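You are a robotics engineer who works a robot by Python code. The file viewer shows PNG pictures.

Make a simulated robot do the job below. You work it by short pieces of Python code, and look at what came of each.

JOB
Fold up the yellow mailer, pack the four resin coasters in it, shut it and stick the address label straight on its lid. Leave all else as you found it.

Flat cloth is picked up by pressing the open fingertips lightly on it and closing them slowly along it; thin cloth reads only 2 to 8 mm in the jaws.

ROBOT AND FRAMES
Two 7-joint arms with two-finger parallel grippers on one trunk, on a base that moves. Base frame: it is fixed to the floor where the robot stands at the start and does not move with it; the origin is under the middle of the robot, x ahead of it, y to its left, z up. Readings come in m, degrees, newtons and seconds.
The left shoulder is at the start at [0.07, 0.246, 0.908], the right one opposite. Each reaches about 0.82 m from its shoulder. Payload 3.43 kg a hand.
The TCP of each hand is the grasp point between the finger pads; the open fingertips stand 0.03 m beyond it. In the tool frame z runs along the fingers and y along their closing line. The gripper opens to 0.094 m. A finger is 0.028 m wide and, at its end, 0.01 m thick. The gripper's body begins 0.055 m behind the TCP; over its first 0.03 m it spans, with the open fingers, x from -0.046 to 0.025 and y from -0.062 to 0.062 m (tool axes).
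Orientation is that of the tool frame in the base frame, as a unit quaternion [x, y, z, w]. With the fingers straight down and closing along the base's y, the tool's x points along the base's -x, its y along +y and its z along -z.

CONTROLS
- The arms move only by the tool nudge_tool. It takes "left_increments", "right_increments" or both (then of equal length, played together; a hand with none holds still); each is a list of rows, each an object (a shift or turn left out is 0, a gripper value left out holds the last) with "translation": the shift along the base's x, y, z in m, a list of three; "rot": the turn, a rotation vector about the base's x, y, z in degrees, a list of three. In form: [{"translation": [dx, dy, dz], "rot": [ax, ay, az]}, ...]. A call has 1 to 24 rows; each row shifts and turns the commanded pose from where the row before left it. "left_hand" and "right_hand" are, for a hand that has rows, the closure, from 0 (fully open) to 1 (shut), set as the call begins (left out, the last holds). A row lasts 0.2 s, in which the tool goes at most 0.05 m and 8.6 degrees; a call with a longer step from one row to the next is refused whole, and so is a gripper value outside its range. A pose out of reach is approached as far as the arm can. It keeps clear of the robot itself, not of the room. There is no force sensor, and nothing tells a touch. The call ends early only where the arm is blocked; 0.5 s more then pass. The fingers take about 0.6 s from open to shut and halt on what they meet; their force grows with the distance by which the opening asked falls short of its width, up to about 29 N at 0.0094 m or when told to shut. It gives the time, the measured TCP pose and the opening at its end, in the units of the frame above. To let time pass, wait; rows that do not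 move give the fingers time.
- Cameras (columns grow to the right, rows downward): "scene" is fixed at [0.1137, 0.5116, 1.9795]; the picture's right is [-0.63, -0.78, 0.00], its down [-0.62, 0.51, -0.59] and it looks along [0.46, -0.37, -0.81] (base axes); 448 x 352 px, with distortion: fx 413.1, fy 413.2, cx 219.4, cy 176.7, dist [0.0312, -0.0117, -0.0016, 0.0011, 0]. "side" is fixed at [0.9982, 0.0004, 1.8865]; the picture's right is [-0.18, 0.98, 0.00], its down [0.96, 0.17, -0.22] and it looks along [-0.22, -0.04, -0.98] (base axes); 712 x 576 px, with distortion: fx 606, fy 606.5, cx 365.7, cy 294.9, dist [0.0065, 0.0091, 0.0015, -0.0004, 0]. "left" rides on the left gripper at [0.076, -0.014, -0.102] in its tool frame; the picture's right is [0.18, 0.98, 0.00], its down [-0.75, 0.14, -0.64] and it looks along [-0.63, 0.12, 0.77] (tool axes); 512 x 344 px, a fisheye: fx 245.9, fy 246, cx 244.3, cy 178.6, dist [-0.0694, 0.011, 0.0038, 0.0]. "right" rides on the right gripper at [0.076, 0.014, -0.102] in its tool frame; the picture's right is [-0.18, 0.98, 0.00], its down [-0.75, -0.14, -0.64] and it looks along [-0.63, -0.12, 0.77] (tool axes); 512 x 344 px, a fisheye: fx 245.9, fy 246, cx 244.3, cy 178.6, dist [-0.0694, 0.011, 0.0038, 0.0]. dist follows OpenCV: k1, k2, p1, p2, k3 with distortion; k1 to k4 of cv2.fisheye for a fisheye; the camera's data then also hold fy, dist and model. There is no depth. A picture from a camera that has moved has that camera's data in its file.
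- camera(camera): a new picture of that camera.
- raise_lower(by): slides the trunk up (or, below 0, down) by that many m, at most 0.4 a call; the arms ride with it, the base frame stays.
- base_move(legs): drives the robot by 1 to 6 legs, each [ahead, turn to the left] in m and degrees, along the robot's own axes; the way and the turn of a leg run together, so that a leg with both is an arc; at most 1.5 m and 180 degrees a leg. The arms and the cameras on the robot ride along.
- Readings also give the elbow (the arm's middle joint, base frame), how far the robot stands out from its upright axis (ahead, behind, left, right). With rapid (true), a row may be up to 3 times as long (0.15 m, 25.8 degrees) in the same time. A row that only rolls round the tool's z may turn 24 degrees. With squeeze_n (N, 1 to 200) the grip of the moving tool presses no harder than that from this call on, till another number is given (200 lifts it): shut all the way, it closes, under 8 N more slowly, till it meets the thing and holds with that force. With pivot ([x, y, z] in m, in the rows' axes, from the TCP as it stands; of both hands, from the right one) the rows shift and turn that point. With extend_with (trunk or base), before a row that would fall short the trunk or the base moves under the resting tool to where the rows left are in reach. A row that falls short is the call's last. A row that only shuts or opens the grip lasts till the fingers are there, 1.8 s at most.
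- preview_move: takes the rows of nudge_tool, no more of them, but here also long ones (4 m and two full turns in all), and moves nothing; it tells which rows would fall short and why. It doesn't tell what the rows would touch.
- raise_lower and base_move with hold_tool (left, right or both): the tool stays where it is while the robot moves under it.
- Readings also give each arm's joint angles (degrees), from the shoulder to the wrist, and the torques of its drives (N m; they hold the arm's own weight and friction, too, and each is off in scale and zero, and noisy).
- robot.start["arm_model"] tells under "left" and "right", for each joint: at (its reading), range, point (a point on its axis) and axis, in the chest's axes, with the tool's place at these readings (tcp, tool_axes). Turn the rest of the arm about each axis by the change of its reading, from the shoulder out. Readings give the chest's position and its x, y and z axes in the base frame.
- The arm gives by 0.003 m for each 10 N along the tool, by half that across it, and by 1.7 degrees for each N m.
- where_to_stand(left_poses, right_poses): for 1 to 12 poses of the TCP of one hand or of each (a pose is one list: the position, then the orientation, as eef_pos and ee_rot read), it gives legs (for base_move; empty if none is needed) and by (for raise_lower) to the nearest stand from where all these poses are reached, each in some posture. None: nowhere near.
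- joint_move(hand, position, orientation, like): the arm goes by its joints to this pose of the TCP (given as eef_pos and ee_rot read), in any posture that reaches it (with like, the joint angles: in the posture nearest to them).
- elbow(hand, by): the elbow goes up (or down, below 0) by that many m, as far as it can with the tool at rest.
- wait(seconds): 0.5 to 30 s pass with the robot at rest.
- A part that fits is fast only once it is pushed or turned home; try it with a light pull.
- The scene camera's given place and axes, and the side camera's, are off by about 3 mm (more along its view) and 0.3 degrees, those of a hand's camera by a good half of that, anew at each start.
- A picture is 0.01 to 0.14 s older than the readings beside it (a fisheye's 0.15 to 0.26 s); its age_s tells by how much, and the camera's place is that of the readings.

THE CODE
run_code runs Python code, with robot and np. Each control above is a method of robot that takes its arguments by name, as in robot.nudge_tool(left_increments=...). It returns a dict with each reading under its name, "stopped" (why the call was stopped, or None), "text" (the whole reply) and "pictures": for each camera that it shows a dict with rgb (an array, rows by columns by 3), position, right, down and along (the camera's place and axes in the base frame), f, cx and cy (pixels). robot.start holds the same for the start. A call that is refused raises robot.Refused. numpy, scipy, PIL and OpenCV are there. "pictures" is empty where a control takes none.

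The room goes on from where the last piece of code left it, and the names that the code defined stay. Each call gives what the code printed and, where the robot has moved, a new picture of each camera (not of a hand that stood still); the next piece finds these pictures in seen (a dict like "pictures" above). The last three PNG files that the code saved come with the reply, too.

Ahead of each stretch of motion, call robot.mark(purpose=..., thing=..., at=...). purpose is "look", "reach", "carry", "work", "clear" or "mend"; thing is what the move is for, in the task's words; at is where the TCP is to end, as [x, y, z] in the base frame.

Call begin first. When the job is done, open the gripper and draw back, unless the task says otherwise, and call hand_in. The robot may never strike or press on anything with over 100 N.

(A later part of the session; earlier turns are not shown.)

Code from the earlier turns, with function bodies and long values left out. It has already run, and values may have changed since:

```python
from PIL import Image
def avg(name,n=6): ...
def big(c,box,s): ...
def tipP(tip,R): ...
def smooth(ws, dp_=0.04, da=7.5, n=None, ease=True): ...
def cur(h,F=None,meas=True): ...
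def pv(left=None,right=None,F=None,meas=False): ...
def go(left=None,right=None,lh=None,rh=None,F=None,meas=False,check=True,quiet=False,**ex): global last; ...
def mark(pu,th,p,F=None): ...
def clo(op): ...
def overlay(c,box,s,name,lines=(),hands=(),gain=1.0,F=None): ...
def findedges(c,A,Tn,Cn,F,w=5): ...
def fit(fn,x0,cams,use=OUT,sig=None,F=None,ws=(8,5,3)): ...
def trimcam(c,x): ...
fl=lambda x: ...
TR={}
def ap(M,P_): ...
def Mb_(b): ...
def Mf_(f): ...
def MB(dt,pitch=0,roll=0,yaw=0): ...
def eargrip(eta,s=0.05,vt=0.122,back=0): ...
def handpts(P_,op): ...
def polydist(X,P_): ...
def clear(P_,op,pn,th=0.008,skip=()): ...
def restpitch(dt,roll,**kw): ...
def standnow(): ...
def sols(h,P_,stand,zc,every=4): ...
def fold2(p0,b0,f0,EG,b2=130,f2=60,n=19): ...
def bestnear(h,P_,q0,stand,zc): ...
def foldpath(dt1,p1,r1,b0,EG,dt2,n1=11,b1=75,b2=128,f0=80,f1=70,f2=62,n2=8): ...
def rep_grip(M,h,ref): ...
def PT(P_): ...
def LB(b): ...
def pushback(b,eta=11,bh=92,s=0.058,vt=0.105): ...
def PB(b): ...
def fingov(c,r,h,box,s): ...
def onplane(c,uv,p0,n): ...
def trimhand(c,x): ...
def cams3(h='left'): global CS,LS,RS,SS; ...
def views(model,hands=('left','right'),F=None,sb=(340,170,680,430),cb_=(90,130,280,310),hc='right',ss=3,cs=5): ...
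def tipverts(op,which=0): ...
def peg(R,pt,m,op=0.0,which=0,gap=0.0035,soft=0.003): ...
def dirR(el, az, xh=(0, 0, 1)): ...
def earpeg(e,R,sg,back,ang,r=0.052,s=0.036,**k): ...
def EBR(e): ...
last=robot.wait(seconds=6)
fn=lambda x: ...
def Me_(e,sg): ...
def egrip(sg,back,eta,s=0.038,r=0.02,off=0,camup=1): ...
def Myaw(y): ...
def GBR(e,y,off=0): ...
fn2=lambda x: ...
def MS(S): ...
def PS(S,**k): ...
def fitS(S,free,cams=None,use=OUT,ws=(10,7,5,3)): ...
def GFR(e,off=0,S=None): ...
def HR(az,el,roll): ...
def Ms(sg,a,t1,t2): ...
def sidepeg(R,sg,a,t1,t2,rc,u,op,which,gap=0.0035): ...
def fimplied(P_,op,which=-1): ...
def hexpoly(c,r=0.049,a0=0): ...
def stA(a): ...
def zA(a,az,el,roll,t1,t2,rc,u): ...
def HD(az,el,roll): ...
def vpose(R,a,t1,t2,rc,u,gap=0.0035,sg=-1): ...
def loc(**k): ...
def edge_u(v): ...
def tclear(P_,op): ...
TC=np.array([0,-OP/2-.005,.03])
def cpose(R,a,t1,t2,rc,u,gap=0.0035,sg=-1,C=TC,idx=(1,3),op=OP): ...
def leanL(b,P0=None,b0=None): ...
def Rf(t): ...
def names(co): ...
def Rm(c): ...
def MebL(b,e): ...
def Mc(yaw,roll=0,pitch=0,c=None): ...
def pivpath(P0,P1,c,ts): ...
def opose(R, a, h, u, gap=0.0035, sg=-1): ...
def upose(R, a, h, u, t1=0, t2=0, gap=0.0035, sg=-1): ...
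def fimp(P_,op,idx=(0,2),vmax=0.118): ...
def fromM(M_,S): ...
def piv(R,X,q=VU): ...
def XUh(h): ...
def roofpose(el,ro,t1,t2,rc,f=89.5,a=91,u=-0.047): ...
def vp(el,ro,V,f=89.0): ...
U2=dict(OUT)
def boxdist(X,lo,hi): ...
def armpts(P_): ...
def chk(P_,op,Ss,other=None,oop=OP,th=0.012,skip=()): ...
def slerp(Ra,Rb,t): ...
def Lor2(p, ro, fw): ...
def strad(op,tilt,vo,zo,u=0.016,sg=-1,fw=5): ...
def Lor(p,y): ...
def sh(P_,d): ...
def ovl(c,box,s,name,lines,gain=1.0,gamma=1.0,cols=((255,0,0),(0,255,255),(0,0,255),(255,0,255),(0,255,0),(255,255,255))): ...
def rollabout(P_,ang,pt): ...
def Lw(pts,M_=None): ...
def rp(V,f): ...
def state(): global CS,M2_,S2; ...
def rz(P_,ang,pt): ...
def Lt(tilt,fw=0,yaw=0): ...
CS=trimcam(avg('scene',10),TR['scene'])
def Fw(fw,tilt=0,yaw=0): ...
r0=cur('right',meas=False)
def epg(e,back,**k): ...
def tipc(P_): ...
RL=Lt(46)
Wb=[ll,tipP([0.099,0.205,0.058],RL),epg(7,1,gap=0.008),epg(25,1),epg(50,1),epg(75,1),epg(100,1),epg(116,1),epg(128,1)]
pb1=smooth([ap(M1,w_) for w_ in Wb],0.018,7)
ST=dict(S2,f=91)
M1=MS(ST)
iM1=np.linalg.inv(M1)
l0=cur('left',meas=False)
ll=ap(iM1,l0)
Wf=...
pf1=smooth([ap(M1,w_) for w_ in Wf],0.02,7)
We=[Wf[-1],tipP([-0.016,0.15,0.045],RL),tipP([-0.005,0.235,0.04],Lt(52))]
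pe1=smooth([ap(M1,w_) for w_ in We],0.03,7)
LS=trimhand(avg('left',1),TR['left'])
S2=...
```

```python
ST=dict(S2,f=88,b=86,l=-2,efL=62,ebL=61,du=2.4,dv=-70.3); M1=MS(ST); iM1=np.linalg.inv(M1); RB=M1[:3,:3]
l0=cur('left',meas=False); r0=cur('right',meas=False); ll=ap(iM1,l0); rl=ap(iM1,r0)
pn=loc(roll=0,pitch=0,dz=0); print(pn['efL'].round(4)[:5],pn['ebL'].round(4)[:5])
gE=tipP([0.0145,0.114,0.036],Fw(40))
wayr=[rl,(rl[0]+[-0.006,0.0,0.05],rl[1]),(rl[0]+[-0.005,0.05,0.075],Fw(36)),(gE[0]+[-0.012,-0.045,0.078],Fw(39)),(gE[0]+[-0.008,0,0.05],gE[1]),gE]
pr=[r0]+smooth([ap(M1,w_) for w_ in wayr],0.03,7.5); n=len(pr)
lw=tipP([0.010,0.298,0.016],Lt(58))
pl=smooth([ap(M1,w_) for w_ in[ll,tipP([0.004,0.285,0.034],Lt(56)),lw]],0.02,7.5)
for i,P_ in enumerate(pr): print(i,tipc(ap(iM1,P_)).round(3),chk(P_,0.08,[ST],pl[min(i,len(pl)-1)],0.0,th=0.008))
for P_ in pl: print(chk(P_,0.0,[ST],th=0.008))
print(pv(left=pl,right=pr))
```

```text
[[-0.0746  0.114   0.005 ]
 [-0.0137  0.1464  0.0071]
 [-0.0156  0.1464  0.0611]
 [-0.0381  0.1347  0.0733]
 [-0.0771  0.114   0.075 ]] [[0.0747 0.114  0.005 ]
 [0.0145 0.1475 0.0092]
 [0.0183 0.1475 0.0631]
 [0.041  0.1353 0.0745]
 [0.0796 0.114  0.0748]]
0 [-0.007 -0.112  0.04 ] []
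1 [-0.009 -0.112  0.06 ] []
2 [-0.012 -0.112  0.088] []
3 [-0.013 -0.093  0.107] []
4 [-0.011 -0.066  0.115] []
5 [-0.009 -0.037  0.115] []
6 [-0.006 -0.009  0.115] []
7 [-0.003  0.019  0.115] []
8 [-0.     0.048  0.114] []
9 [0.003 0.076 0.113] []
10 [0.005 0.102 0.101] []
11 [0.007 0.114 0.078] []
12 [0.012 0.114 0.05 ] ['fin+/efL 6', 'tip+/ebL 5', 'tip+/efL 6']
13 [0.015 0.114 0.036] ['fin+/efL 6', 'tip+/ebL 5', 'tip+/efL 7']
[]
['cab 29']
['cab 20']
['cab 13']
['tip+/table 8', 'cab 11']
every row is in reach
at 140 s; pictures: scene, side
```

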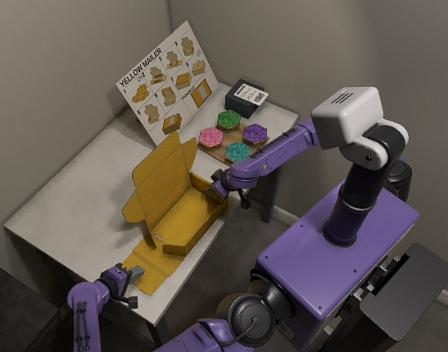

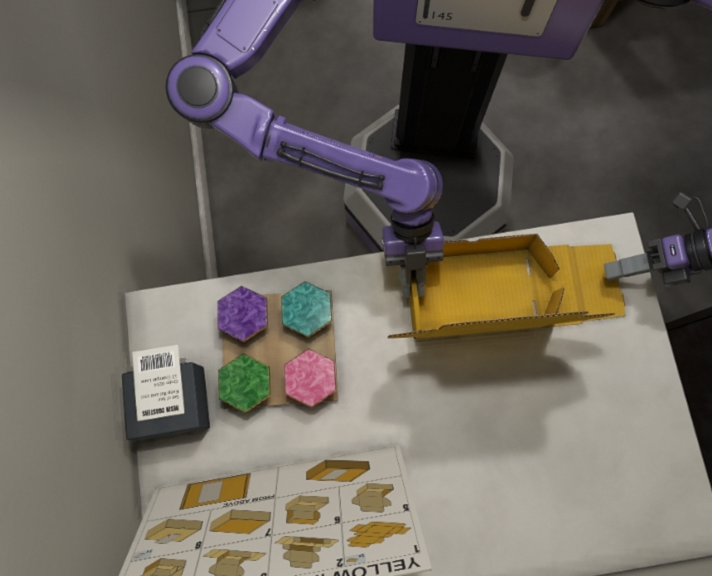

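```python
lw=tipP([0.004,0.298,0.017],Lt(58,0,7))
pl=smooth([ap(M1,w_) for w_ in[ll,tipP([0.002,0.285,0.034],Lt(56,0,5)),lw]],0.02,7.5,n=7)
print([chk(P_,0.0,[ST],th=0.006) for P_ in pl])
mark('reach','left ears of the mailer',pr[-1][0])
go(left=pl,right=pr,rh=clo(0.084),squeeze_n=200)
cams3()
S2=fitS(dict(ST),dict(f=3,b=4,l=1,du=4,dv=4,yaw=3),use={k:v for k,v in U2.items() if k not in('ebL','efL')},ws=(8,5,3))
overlay(SS,(480,200,640,350),6,'a.png',list(PS(S2).values()),hands=('right',)); overlay(LS,(60,0,300,200),4,'b.png',list(PS(S2).values()),gain=1.3); overlay(RS,(0,0,512,344),2,'c.png',list(PS(S2).values()))
print(tipc(ap(np.linalg.inv(MS(S2)),cur('right'))).round(4))
```

```text
[[], [], [], [], [], [], []]
t 143.1 stopped None
left box [-0.0153  0.2569  0.0328] z [ 0.14 -0.83 -0.53] x [-0.99 -0.17 -0.  ] open 0.0 [112.0, 86.8, 30.3, 94.4, 0.3, -60.0, -9.0]
right box [-0.0092  0.049   0.0564] z [ 0.64  0.03 -0.77] x [-0.77 -0.04 -0.64] open 0.0837 [75.3, -7.2, 78.3, 84.4, 8.4, 91.5, -116.4]
base [0.227, 0.0561, 3.6] chest z 1.15
 err left [-0.3  0.2 -0.1] [ 0.2  0.  -0.5]
 err right [-0.3  1.6 -2.6] [-0.2  0.3 -0.1]
{'f': 86.9, 'b': 86.5, 'l': -2.0, 'du': 3.2, 'dv': -70.7, 'yaw': 3.3} [69, 135, 106, 22] 0.38
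[0.0137 0.1158 0.0333]
at 143 s; pictures: scene, right, left, side, a.png, b.png, c.png
```

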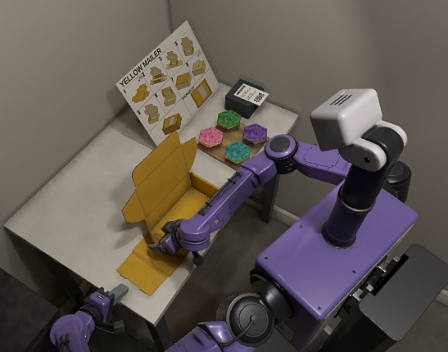

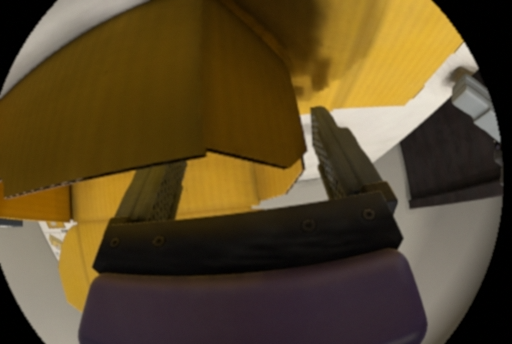

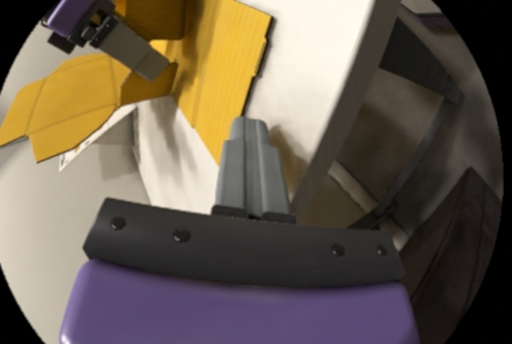

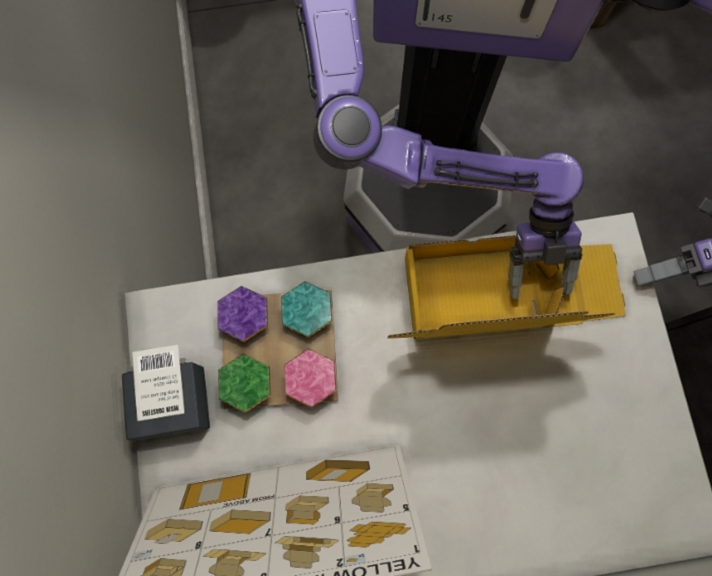

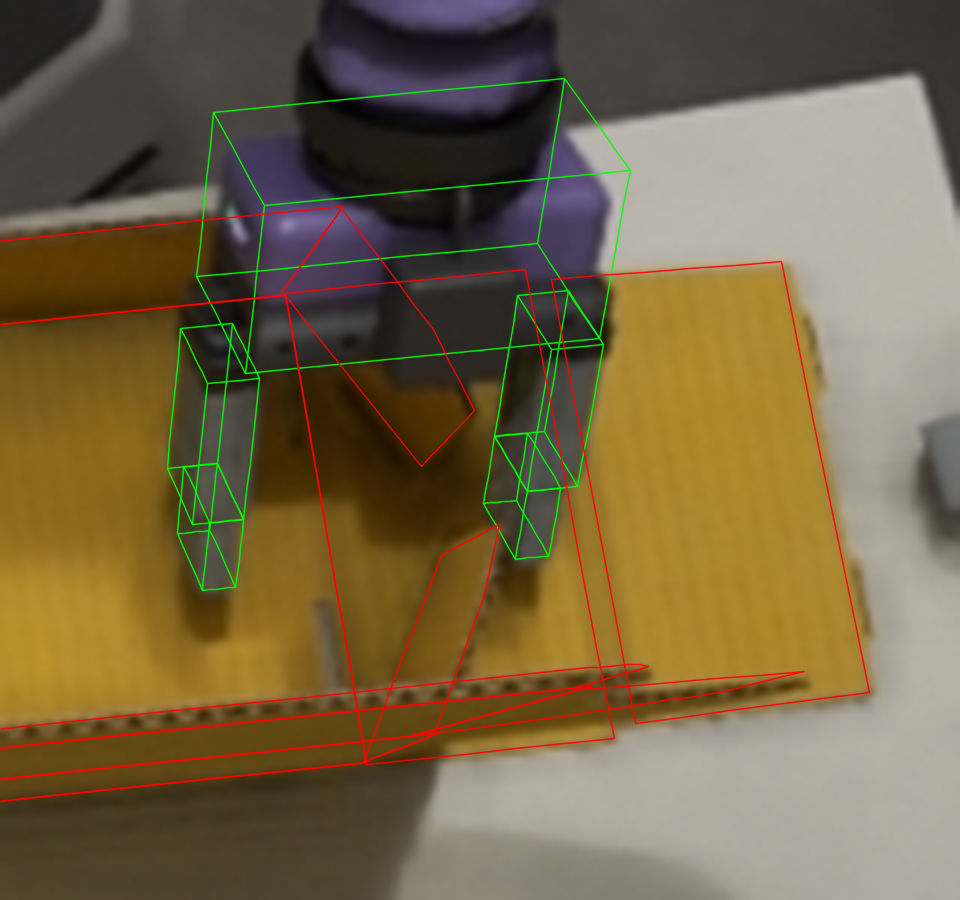

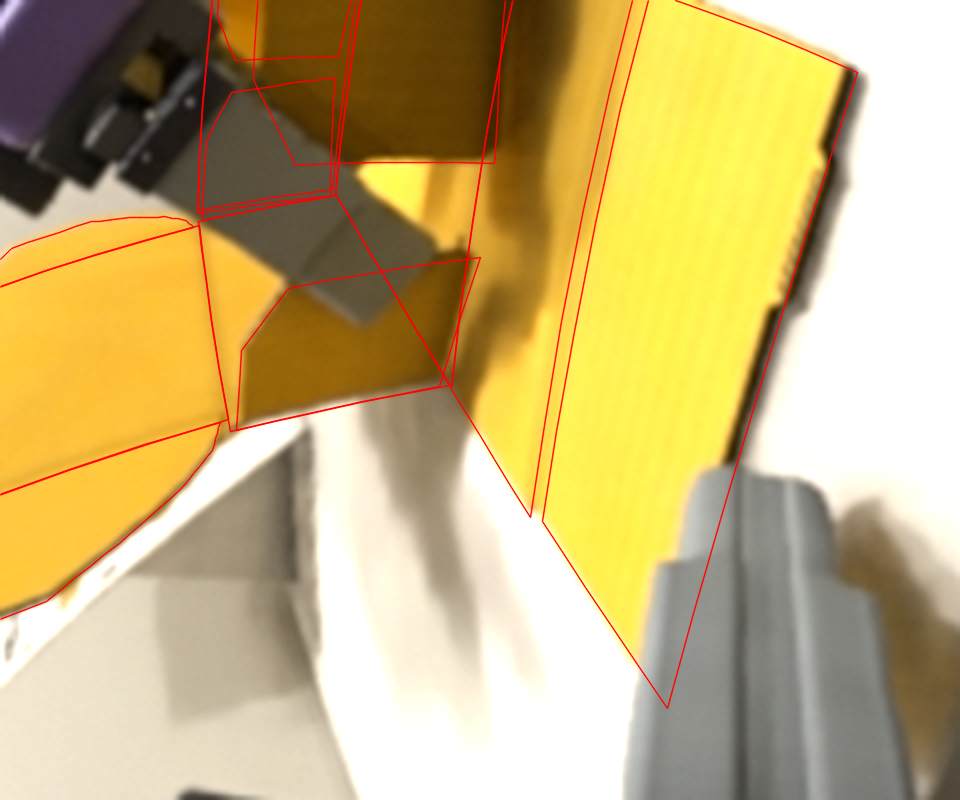

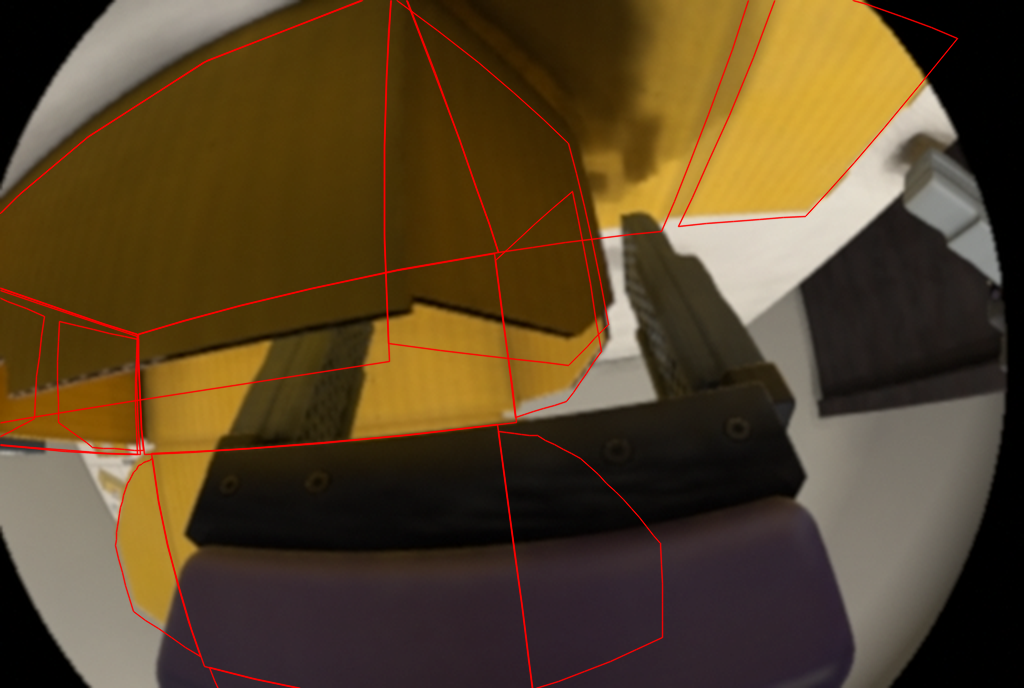

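```python
ST=dict(S2); M1=MS(ST); iM1=np.linalg.inv(M1); RB=M1[:3,:3]
r0=cur('right',meas=False)
mark('work','left ears of the mailer',r0[0])
go(right=[r0,r0,r0,sh(r0,[0,-0.001,0.0005]),sh(r0,[0,-0.0015,0.001])],rh=1.0,squeeze_n=15)
cams3()
S2=fitS(dict(ST,efL=90,ebL=90),dict(f=3,b=4,l=1,du=4,dv=8,yaw=3),use={k:v for k,v in U2.items() if k not in('ebL','efL')},ws=(8,5,3))
overlay(SS,(480,200,640,350),6,'a.png',list(PS(S2).values()),hands=('right',)); overlay(LS,(60,0,300,200),4,'b.png',list(PS(S2).values()),gain=1.3)
print(tipc(ap(np.linalg.inv(MS(S2)),cur('right'))).round(4))
```

```text
t 147.3 stopped None
left box [-0.0152  0.2569  0.0326] z [ 0.14 -0.83 -0.53] x [-0.99 -0.17  0.  ] open 0.0 [112.0, 86.8, 30.3, 94.4, 0.3, -60.0, -9.0]
right box [-0.0084  0.0468  0.0575] z [ 0.64  0.04 -0.77] x [-0.77 -0.04 -0.64] open 0.0091 [75.5, -6.7, 78.4, 84.7, 8.7, 91.1, -116.2]
base [0.2269, 0.0561, 3.6] chest z 1.1499
 err right [ 0.5  0.8 -2.5] [0.1 0.3 0. ]
{'f': 87.1, 'b': 80.7, 'l': 5.6, 'du': -6.2, 'dv': -83.5, 'yaw': -0.2} [82, 131, 85, 48] 0.43
[0.0165 0.1316 0.0344]
at 147 s; pictures: scene, right, side, a.png, b.png
```

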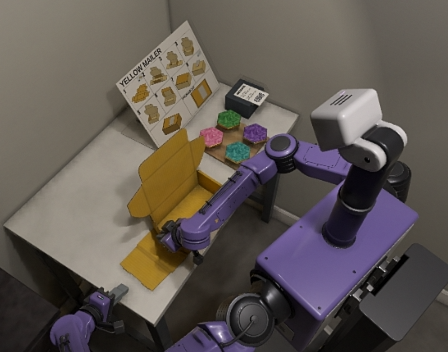

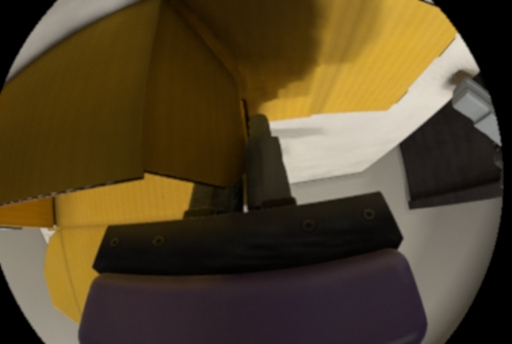

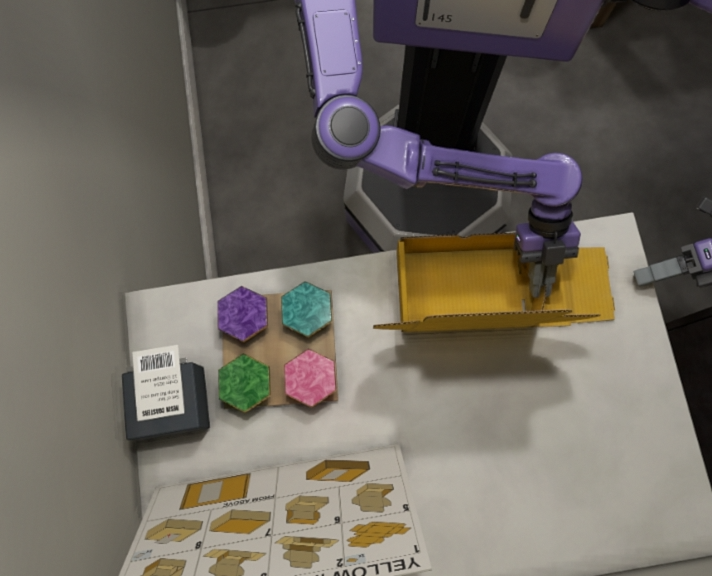

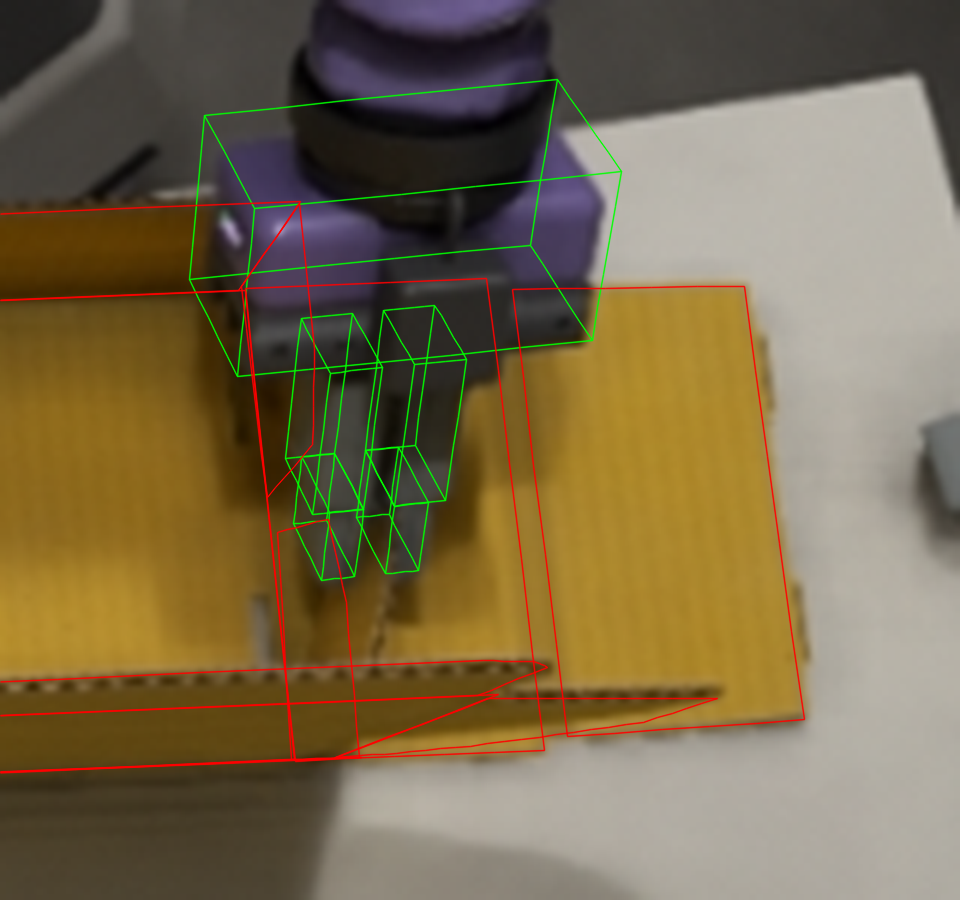

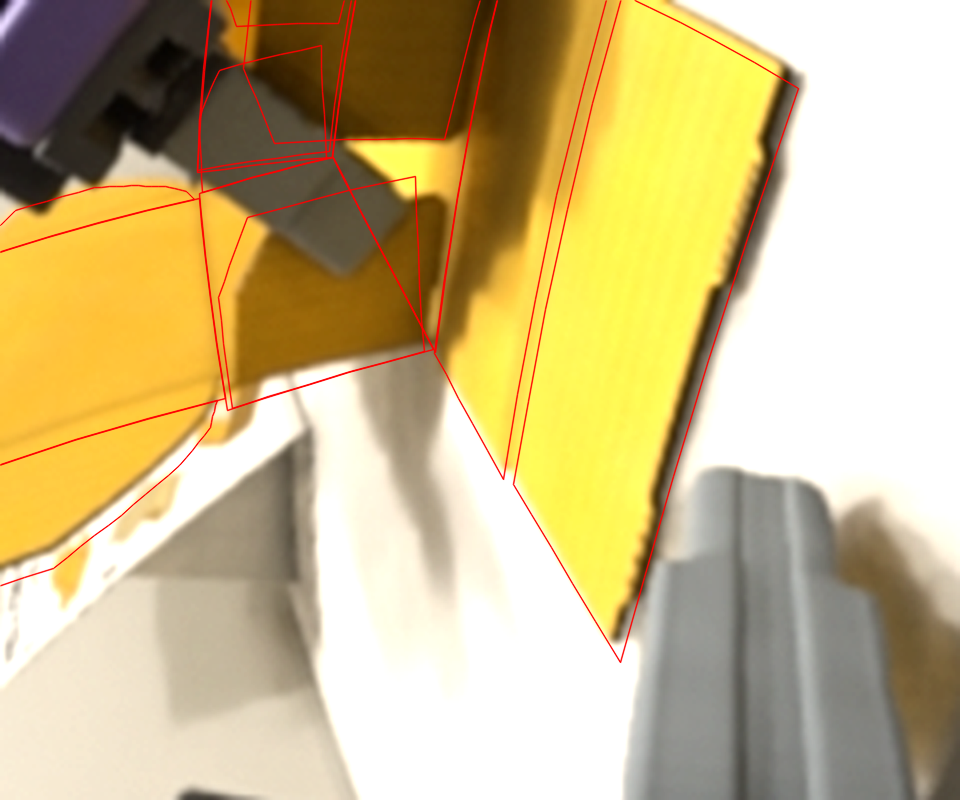

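```python
S2=fitS(dict(S2,b=86,l=-1.5,efL=74,ebL=74),dict(f=3,b=1.5,l=0.7,du=4,dv=8,yaw=3),use={k:v for k,v in U2.items() if k not in('ebL','efL')},ws=(8,5,3))
ST=dict(S2); M1=MS(ST); iM1=np.linalg.inv(M1); RB=M1[:3,:3]
l0=cur('left',meas=False); r0=cur('right',meas=False); ll=ap(iM1,l0); rl=ap(iM1,r0); print(tipc(ll).round(4),tipc(rl).round(4),tipc(ap(iM1,cur('right'))).round(4))
Rp=Lt(53,0,8)
def lowpt(R,pt): return peg(R,pt,np.array([0,0,1.]),gap=0)
pp=lowpt(Rp,[0.004,0.256,0.0018])
pl=smooth([l0,ap(M1,lowpt(Rp,[0.004,0.262,0.014])),ap(M1,pp)],0.016,5)
print([chk(P_,0.0,[ST],r0,0.01,th=0.006) for P_ in pl])
mark('work','left side flap of the mailer',pl[-1][0])
go(left=pl)
print([l_ for l_ in last['text'].split('\n') if 'torque' in l_])
dvv=0.1145-tipc(ap(iM1,cur('right')))[1]; print(dvv)
rt=rz(sh(r0,[-0.001,dvv-0.003,0.002]),-3.3,r0[0])
mark('work','left ears of the mailer',rt[0])
go(right=[r0]+smooth([r0,rt],0.007,2),rh=clo(0.014))
r1=cur('right',meas=False)
go(right=[sh(r1,[0,0.003,0])]*3,rh=1.0,squeeze_n=25)
cams3()
S2=fitS(dict(ST,efL=90,ebL=90),dict(f=3,b=1.5,l=0.7,du=4,dv=8,yaw=3),use={k:v for k,v in U2.items() if k not in('ebL','efL')},ws=(8,5,3))
overlay(SS,(480,200,640,350),6,'a.png',list(PS(S2).values()),hands=('right',)); overlay(LS,(60,0,300,200),4,'b.png',list(PS(S2).values()),gain=1.3)
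print(tipc(ap(np.linalg.inv(MS(S2)),cur('right'))).round(4))
```

```text
{'f': 84.0, 'b': 87.9, 'l': -3.6, 'du': -3.1, 'dv': -84.6, 'yaw': 0.7} [87, 138, 99, 50] 0.45
[-0.0034  0.3154  0.017 ] [0.0152 0.1305 0.037 ] [0.0155 0.1314 0.0344]
[[], [], [], [], ['tip+/siL 6'], ['tip+/siL -1', 'tip+/table 2']]
t 148.8 stopped None
left box [-0.0052  0.1886  0.0283] z [ 0.12 -0.79 -0.6 ] x [-0.99 -0.15  0.  ] open 0.0 [110.9, 78.1, 30.9, 101.0, -5.5, -45.8, -6.2]
right box [-0.0083  0.0465  0.0577] z [ 0.64  0.04 -0.77] x [-0.77 -0.04 -0.64] open 0.0088 [75.5, -6.7, 78.4, 84.7, 8.8, 91.1, -116.3]
base [0.2269, 0.0561, 3.6] chest z 1.15
 err left [-0.2 -1.5  0.5] [ 0.1  0.1 -0. ]
['left_joint torques: [9.72, -0.78, 4.86, 1.8, 0.61, -0.04, 0.13]', 'right_joint torques: [13.01, -2.75, 7.42, 1.16, -0.86, -0.77, -0.02]']
-0.016701717817449738
t 150.5 stopped None
left box [-0.0053  0.1891  0.0281] z [ 0.12 -0.79 -0.6 ] x [-0.99 -0.15 -0.  ] open 0.0 [110.1, 77.8, 31.2, 100.7, -4.8, -45.6, -7.1]
right box [-0.0101  0.0267  0.0609] z [ 0.64  0.01 -0.77] x [-0.77  0.   -0.64] open 0.0141 [75.4, -3.9, 78.7, 88.0, 6.7, 94.1, -114.8]
base [0.227, 0.0561, 3.6] chest z 1.1537
 err right [ 0.6  0.4 -1.1] [0.5 0.2 0.3]
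t 151.4 stopped None
left box [-0.0052  0.189   0.0282] z [ 0.12 -0.79 -0.6 ] x [-0.99 -0.15 -0.  ] open 0.0 [110.2, 77.8, 31.2, 100.7, -4.9, -45.6, -7.1]
right box [-0.0103  0.0296  0.0599] z [ 0.64  0.01 -0.77] x [-0.77 -0.   -0.64] open 0.006 [75.5, -4.5, 78.5, 87.6, 6.7, 94.2, -114.7]
base [0.227, 0.0561, 3.6] chest z 1.1537
 err right [ 0.5  0.3 -2.1] [ 0.2 -0.   0.4]
{'f': 84.2, 'b': 86.1, 'l': -2.3, 'du': -4.3, 'dv': -88.1, 'yaw': 0.3} [85, 122, 72, 35] 0.57
[0.014  0.1173 0.0369]
at 151 s; pictures: scene, right, left, side, a.png, b.png
```

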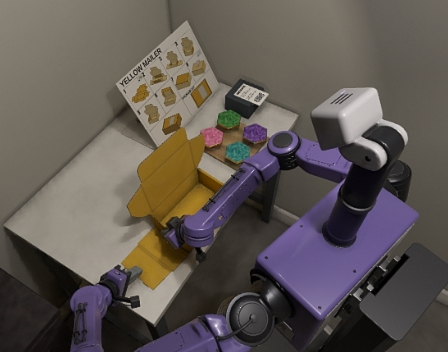

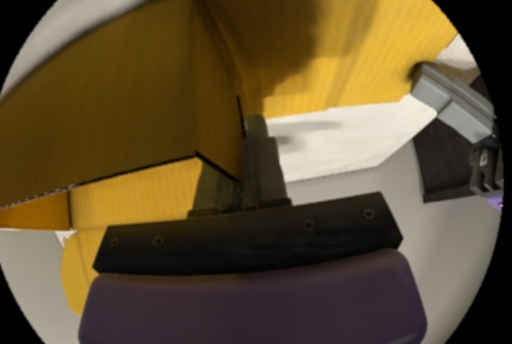

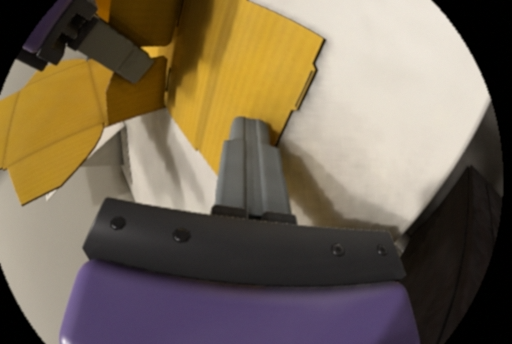

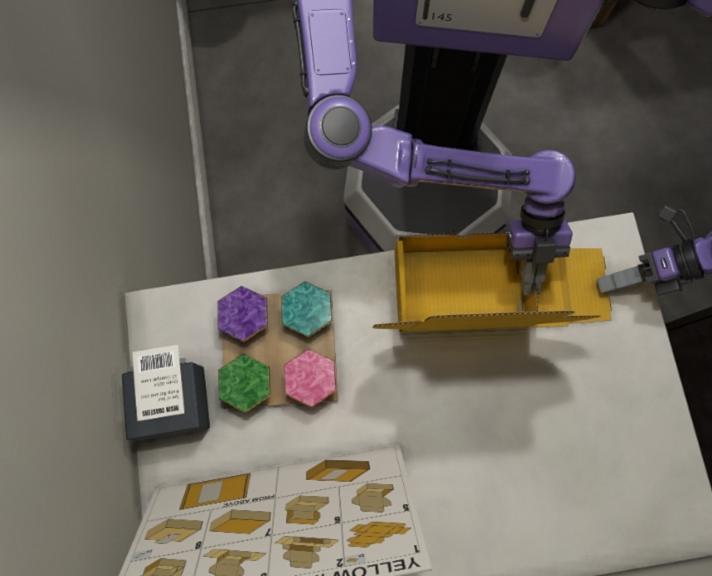

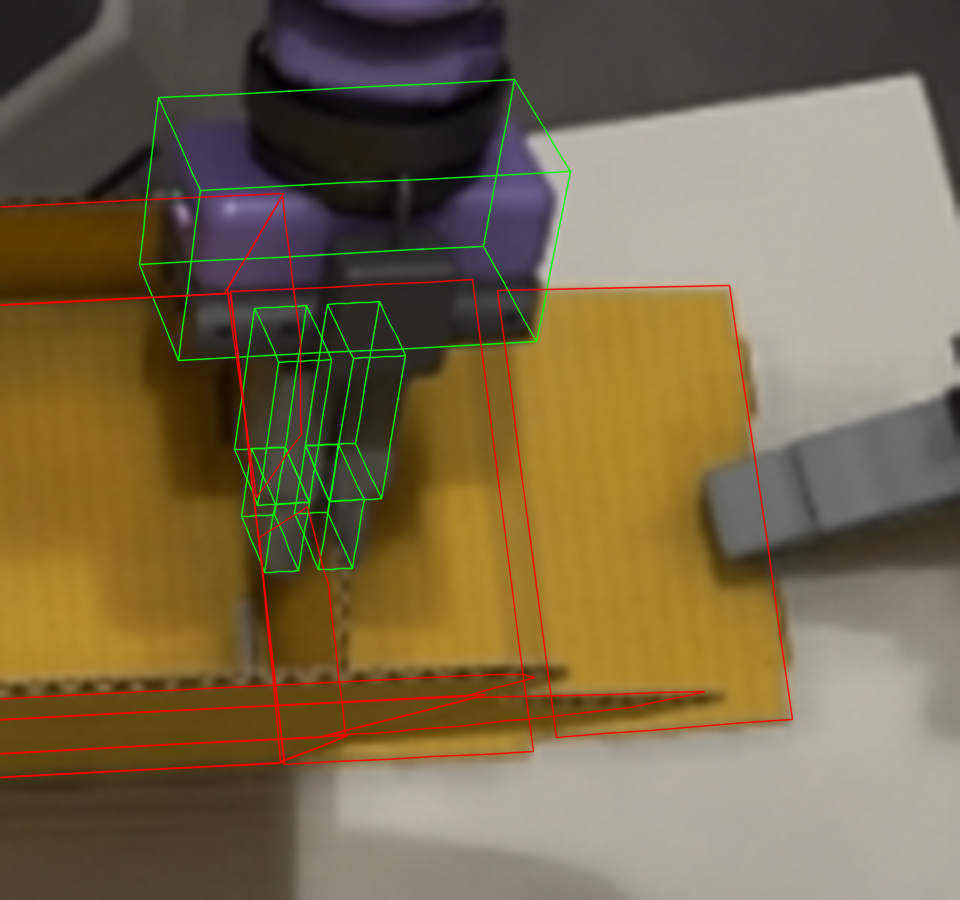

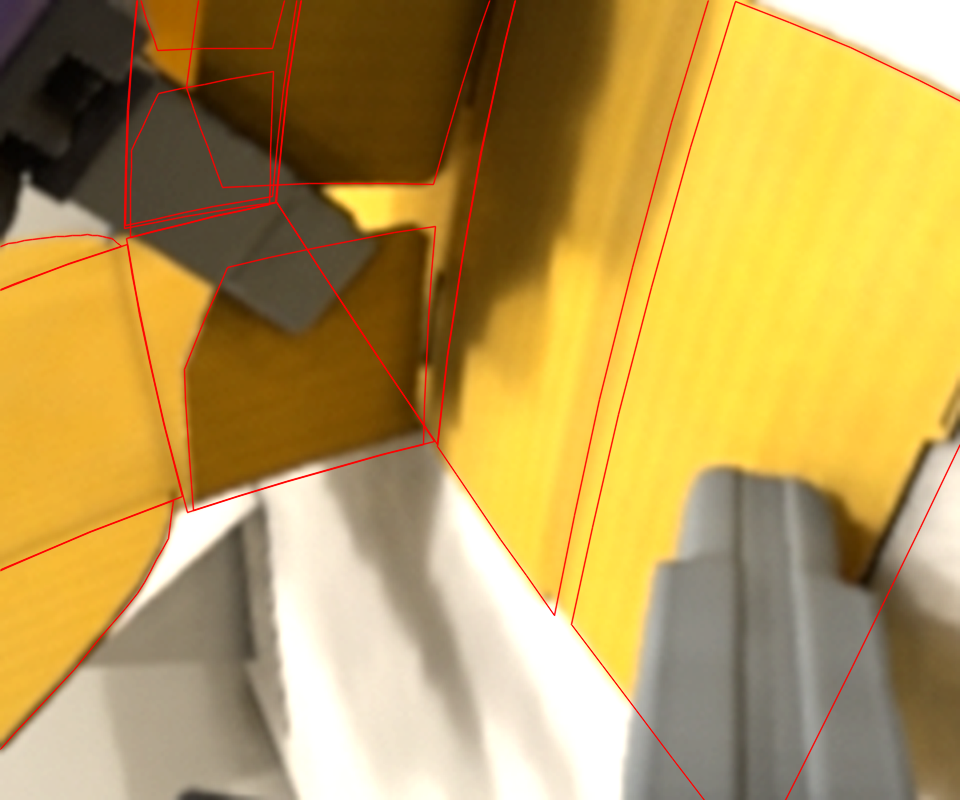

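```python
cams3()
Image.fromarray(big(SS,(300,130,712,480),3).astype(np.uint8)).save('a.png')
Image.fromarray(big(CS,(60,100,300,330),5).astype(np.uint8)).save('b.png')
Image.fromarray(np.vstack([big(LS,(0,0,512,344),2),big(RS,(0,0,512,344),2)]).astype(np.uint8)).save('c.png')
print(last['text'][:2500])
```

```text
t: 151.4
left_eef_pos: [0.6535, 0.3958, 0.8282]
left_ee_rot: [-0.165, 0.88, -0.438, 0.083]
left_opening: 0.0
left_joint angles: [110.2, 77.8, 31.2, 100.7, -4.9, -45.6, -7.1]
left_joint torques: [10.04, -1.28, 4.72, 1.65, 0.54, -0.13, 0.17]
left_elbow: [0.3443, 0.5901, 1.1553]
right_eef_pos: [0.6835, 0.2391, 0.8599]
right_ee_rot: [-0.106, 0.934, 0.04, 0.34]
right_opening: 0.006
right_joint angles: [75.5, -4.5, 78.5, 87.6, 6.7, 94.2, -114.7]
right_joint torques: [13.58, -2.78, 7.72, 0.89, -0.97, -0.49, 0.17]
right_elbow: [0.5837, -0.1136, 1.0766]
right joints allow a turn about the tool's z of: [180.0, -90.0]
trunk travel left (down, up): [-0.733, 0.107]
robot x, y, heading: [0.227, 0.0561, 3.6]
stands out: [0.498, 0.272, 0.593, 0.309]
chest position: [0.2262, 0.056, 1.1537]
chest axes: [[0.9981, 0.0611, -0.0001], [-0.0611, 0.9981, -0.0001], [0.0001, 0.0001, 1.0]]
at 151 s; pictures: a.png, b.png, c.png
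```

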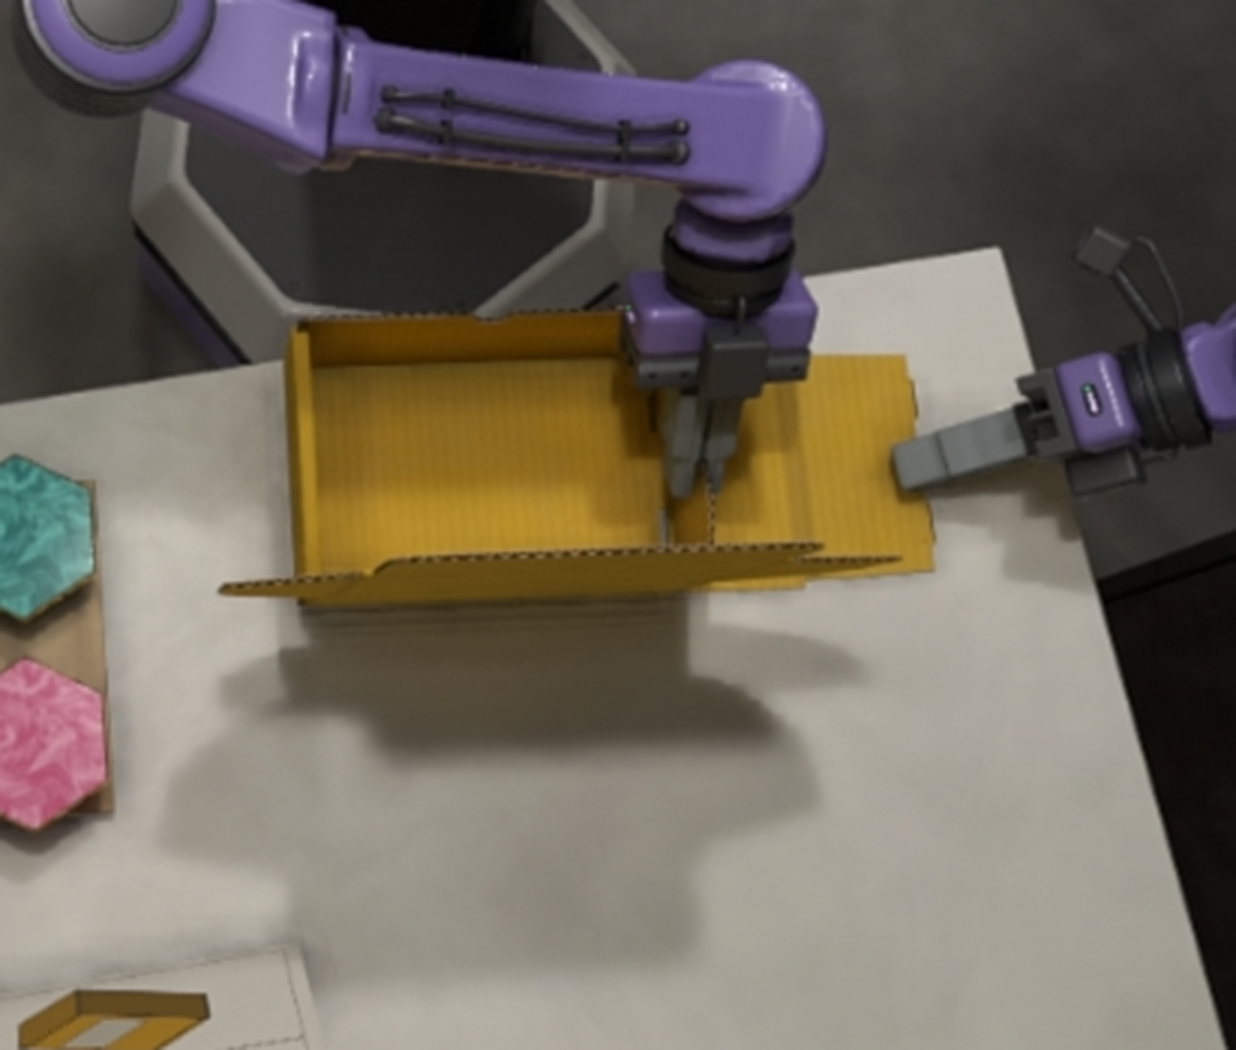

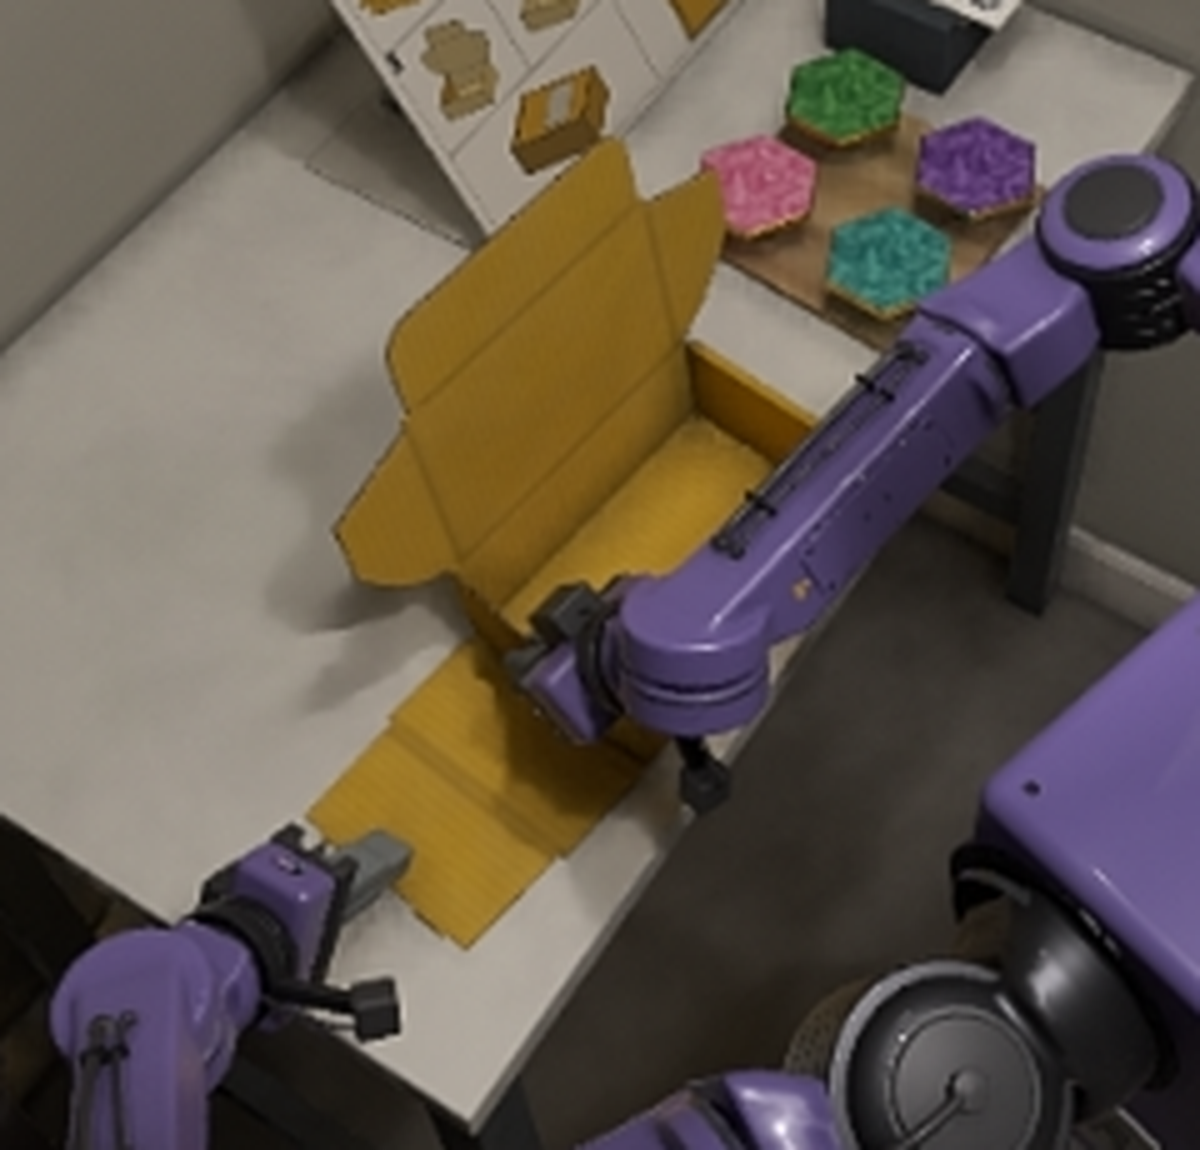

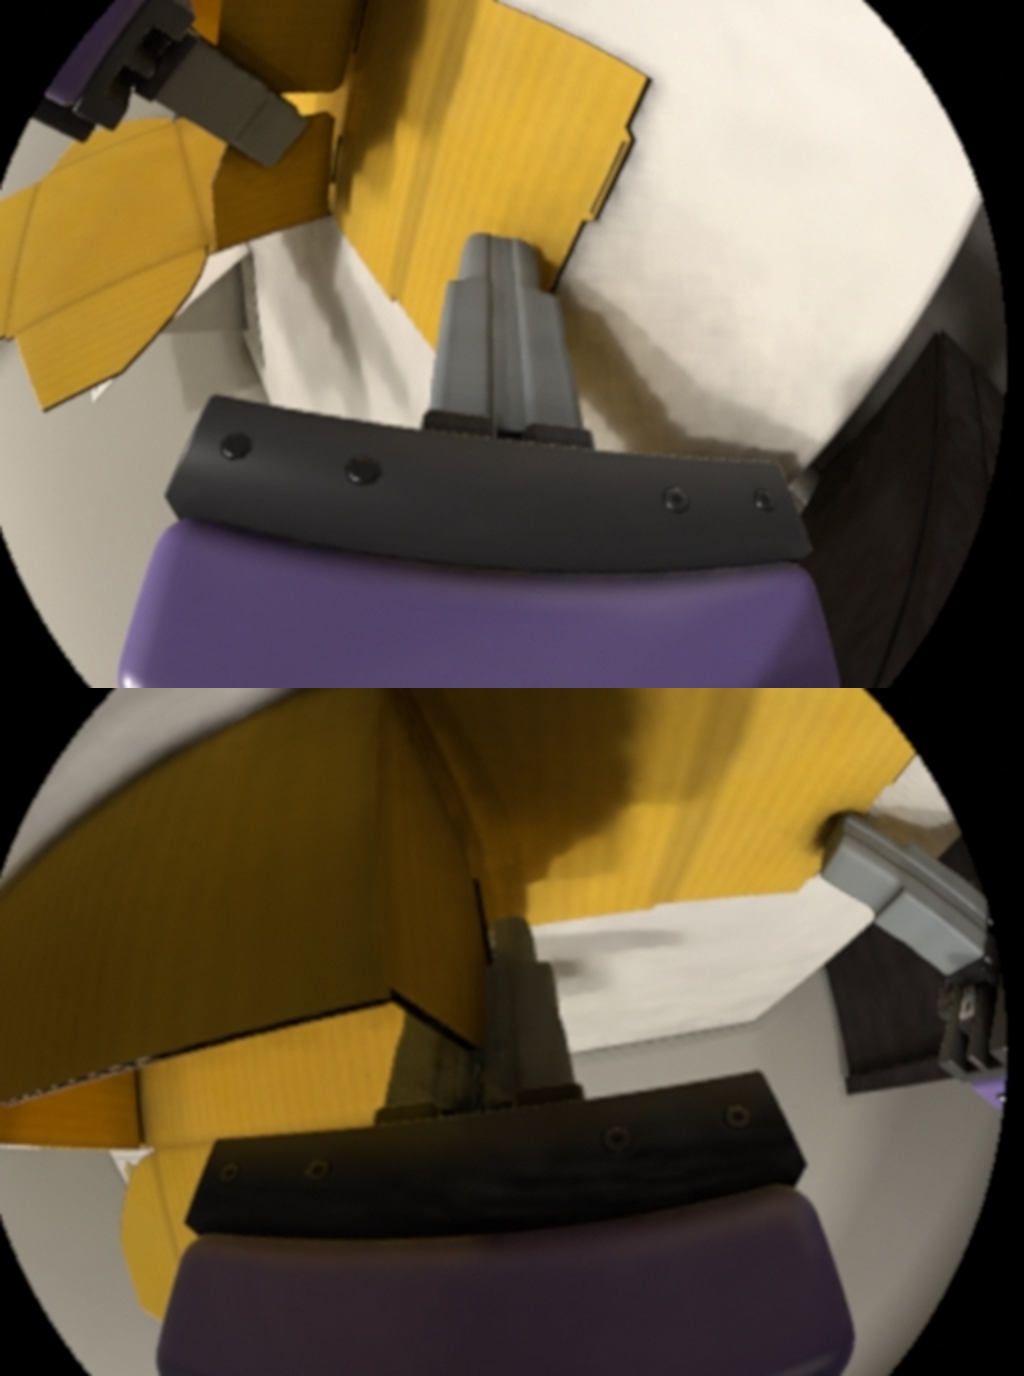

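```python
S3=fitS(S2,{'du':5,'dv':5,'yaw':2,'f':4,'b':4,'l':5,'efL':8,'ebL':8},use=U2)
ST=S3; M1=MS(ST); iM1=np.linalg.inv(M1); RB=M1[:3,:3]
views(PS(ST).values(),sb=(340,170,700,400),hc='left')
for h in('left','right'):
    P_=cur(h); print(h,P_[0].round(4),(iM1@np.r_[tipc(P_),1])[:3].round(4), (cur(h,meas=False)[0]-P_[0]).round(4))
print(TC)
```

```text
{'du': -4.8, 'dv': -88.3, 'yaw': 0.2, 'f': 84.8, 'b': 84.9, 'l': -0.6, 'efL': 94.3, 'ebL': 70.4} [91, 125, 75, 34] 0.52
left [-0.0052  0.189   0.0282] [0.0039 0.2535 0.0101] [ 0.0002  0.0011 -0.0004]
right [-0.0103  0.0296  0.0599] [0.0142 0.1179 0.0369] [-0.0005 -0.0003  0.0021]
[ 0.      -0.05175  0.03   ]
at 151 s; pictures: a.png, b.png, c.png
```

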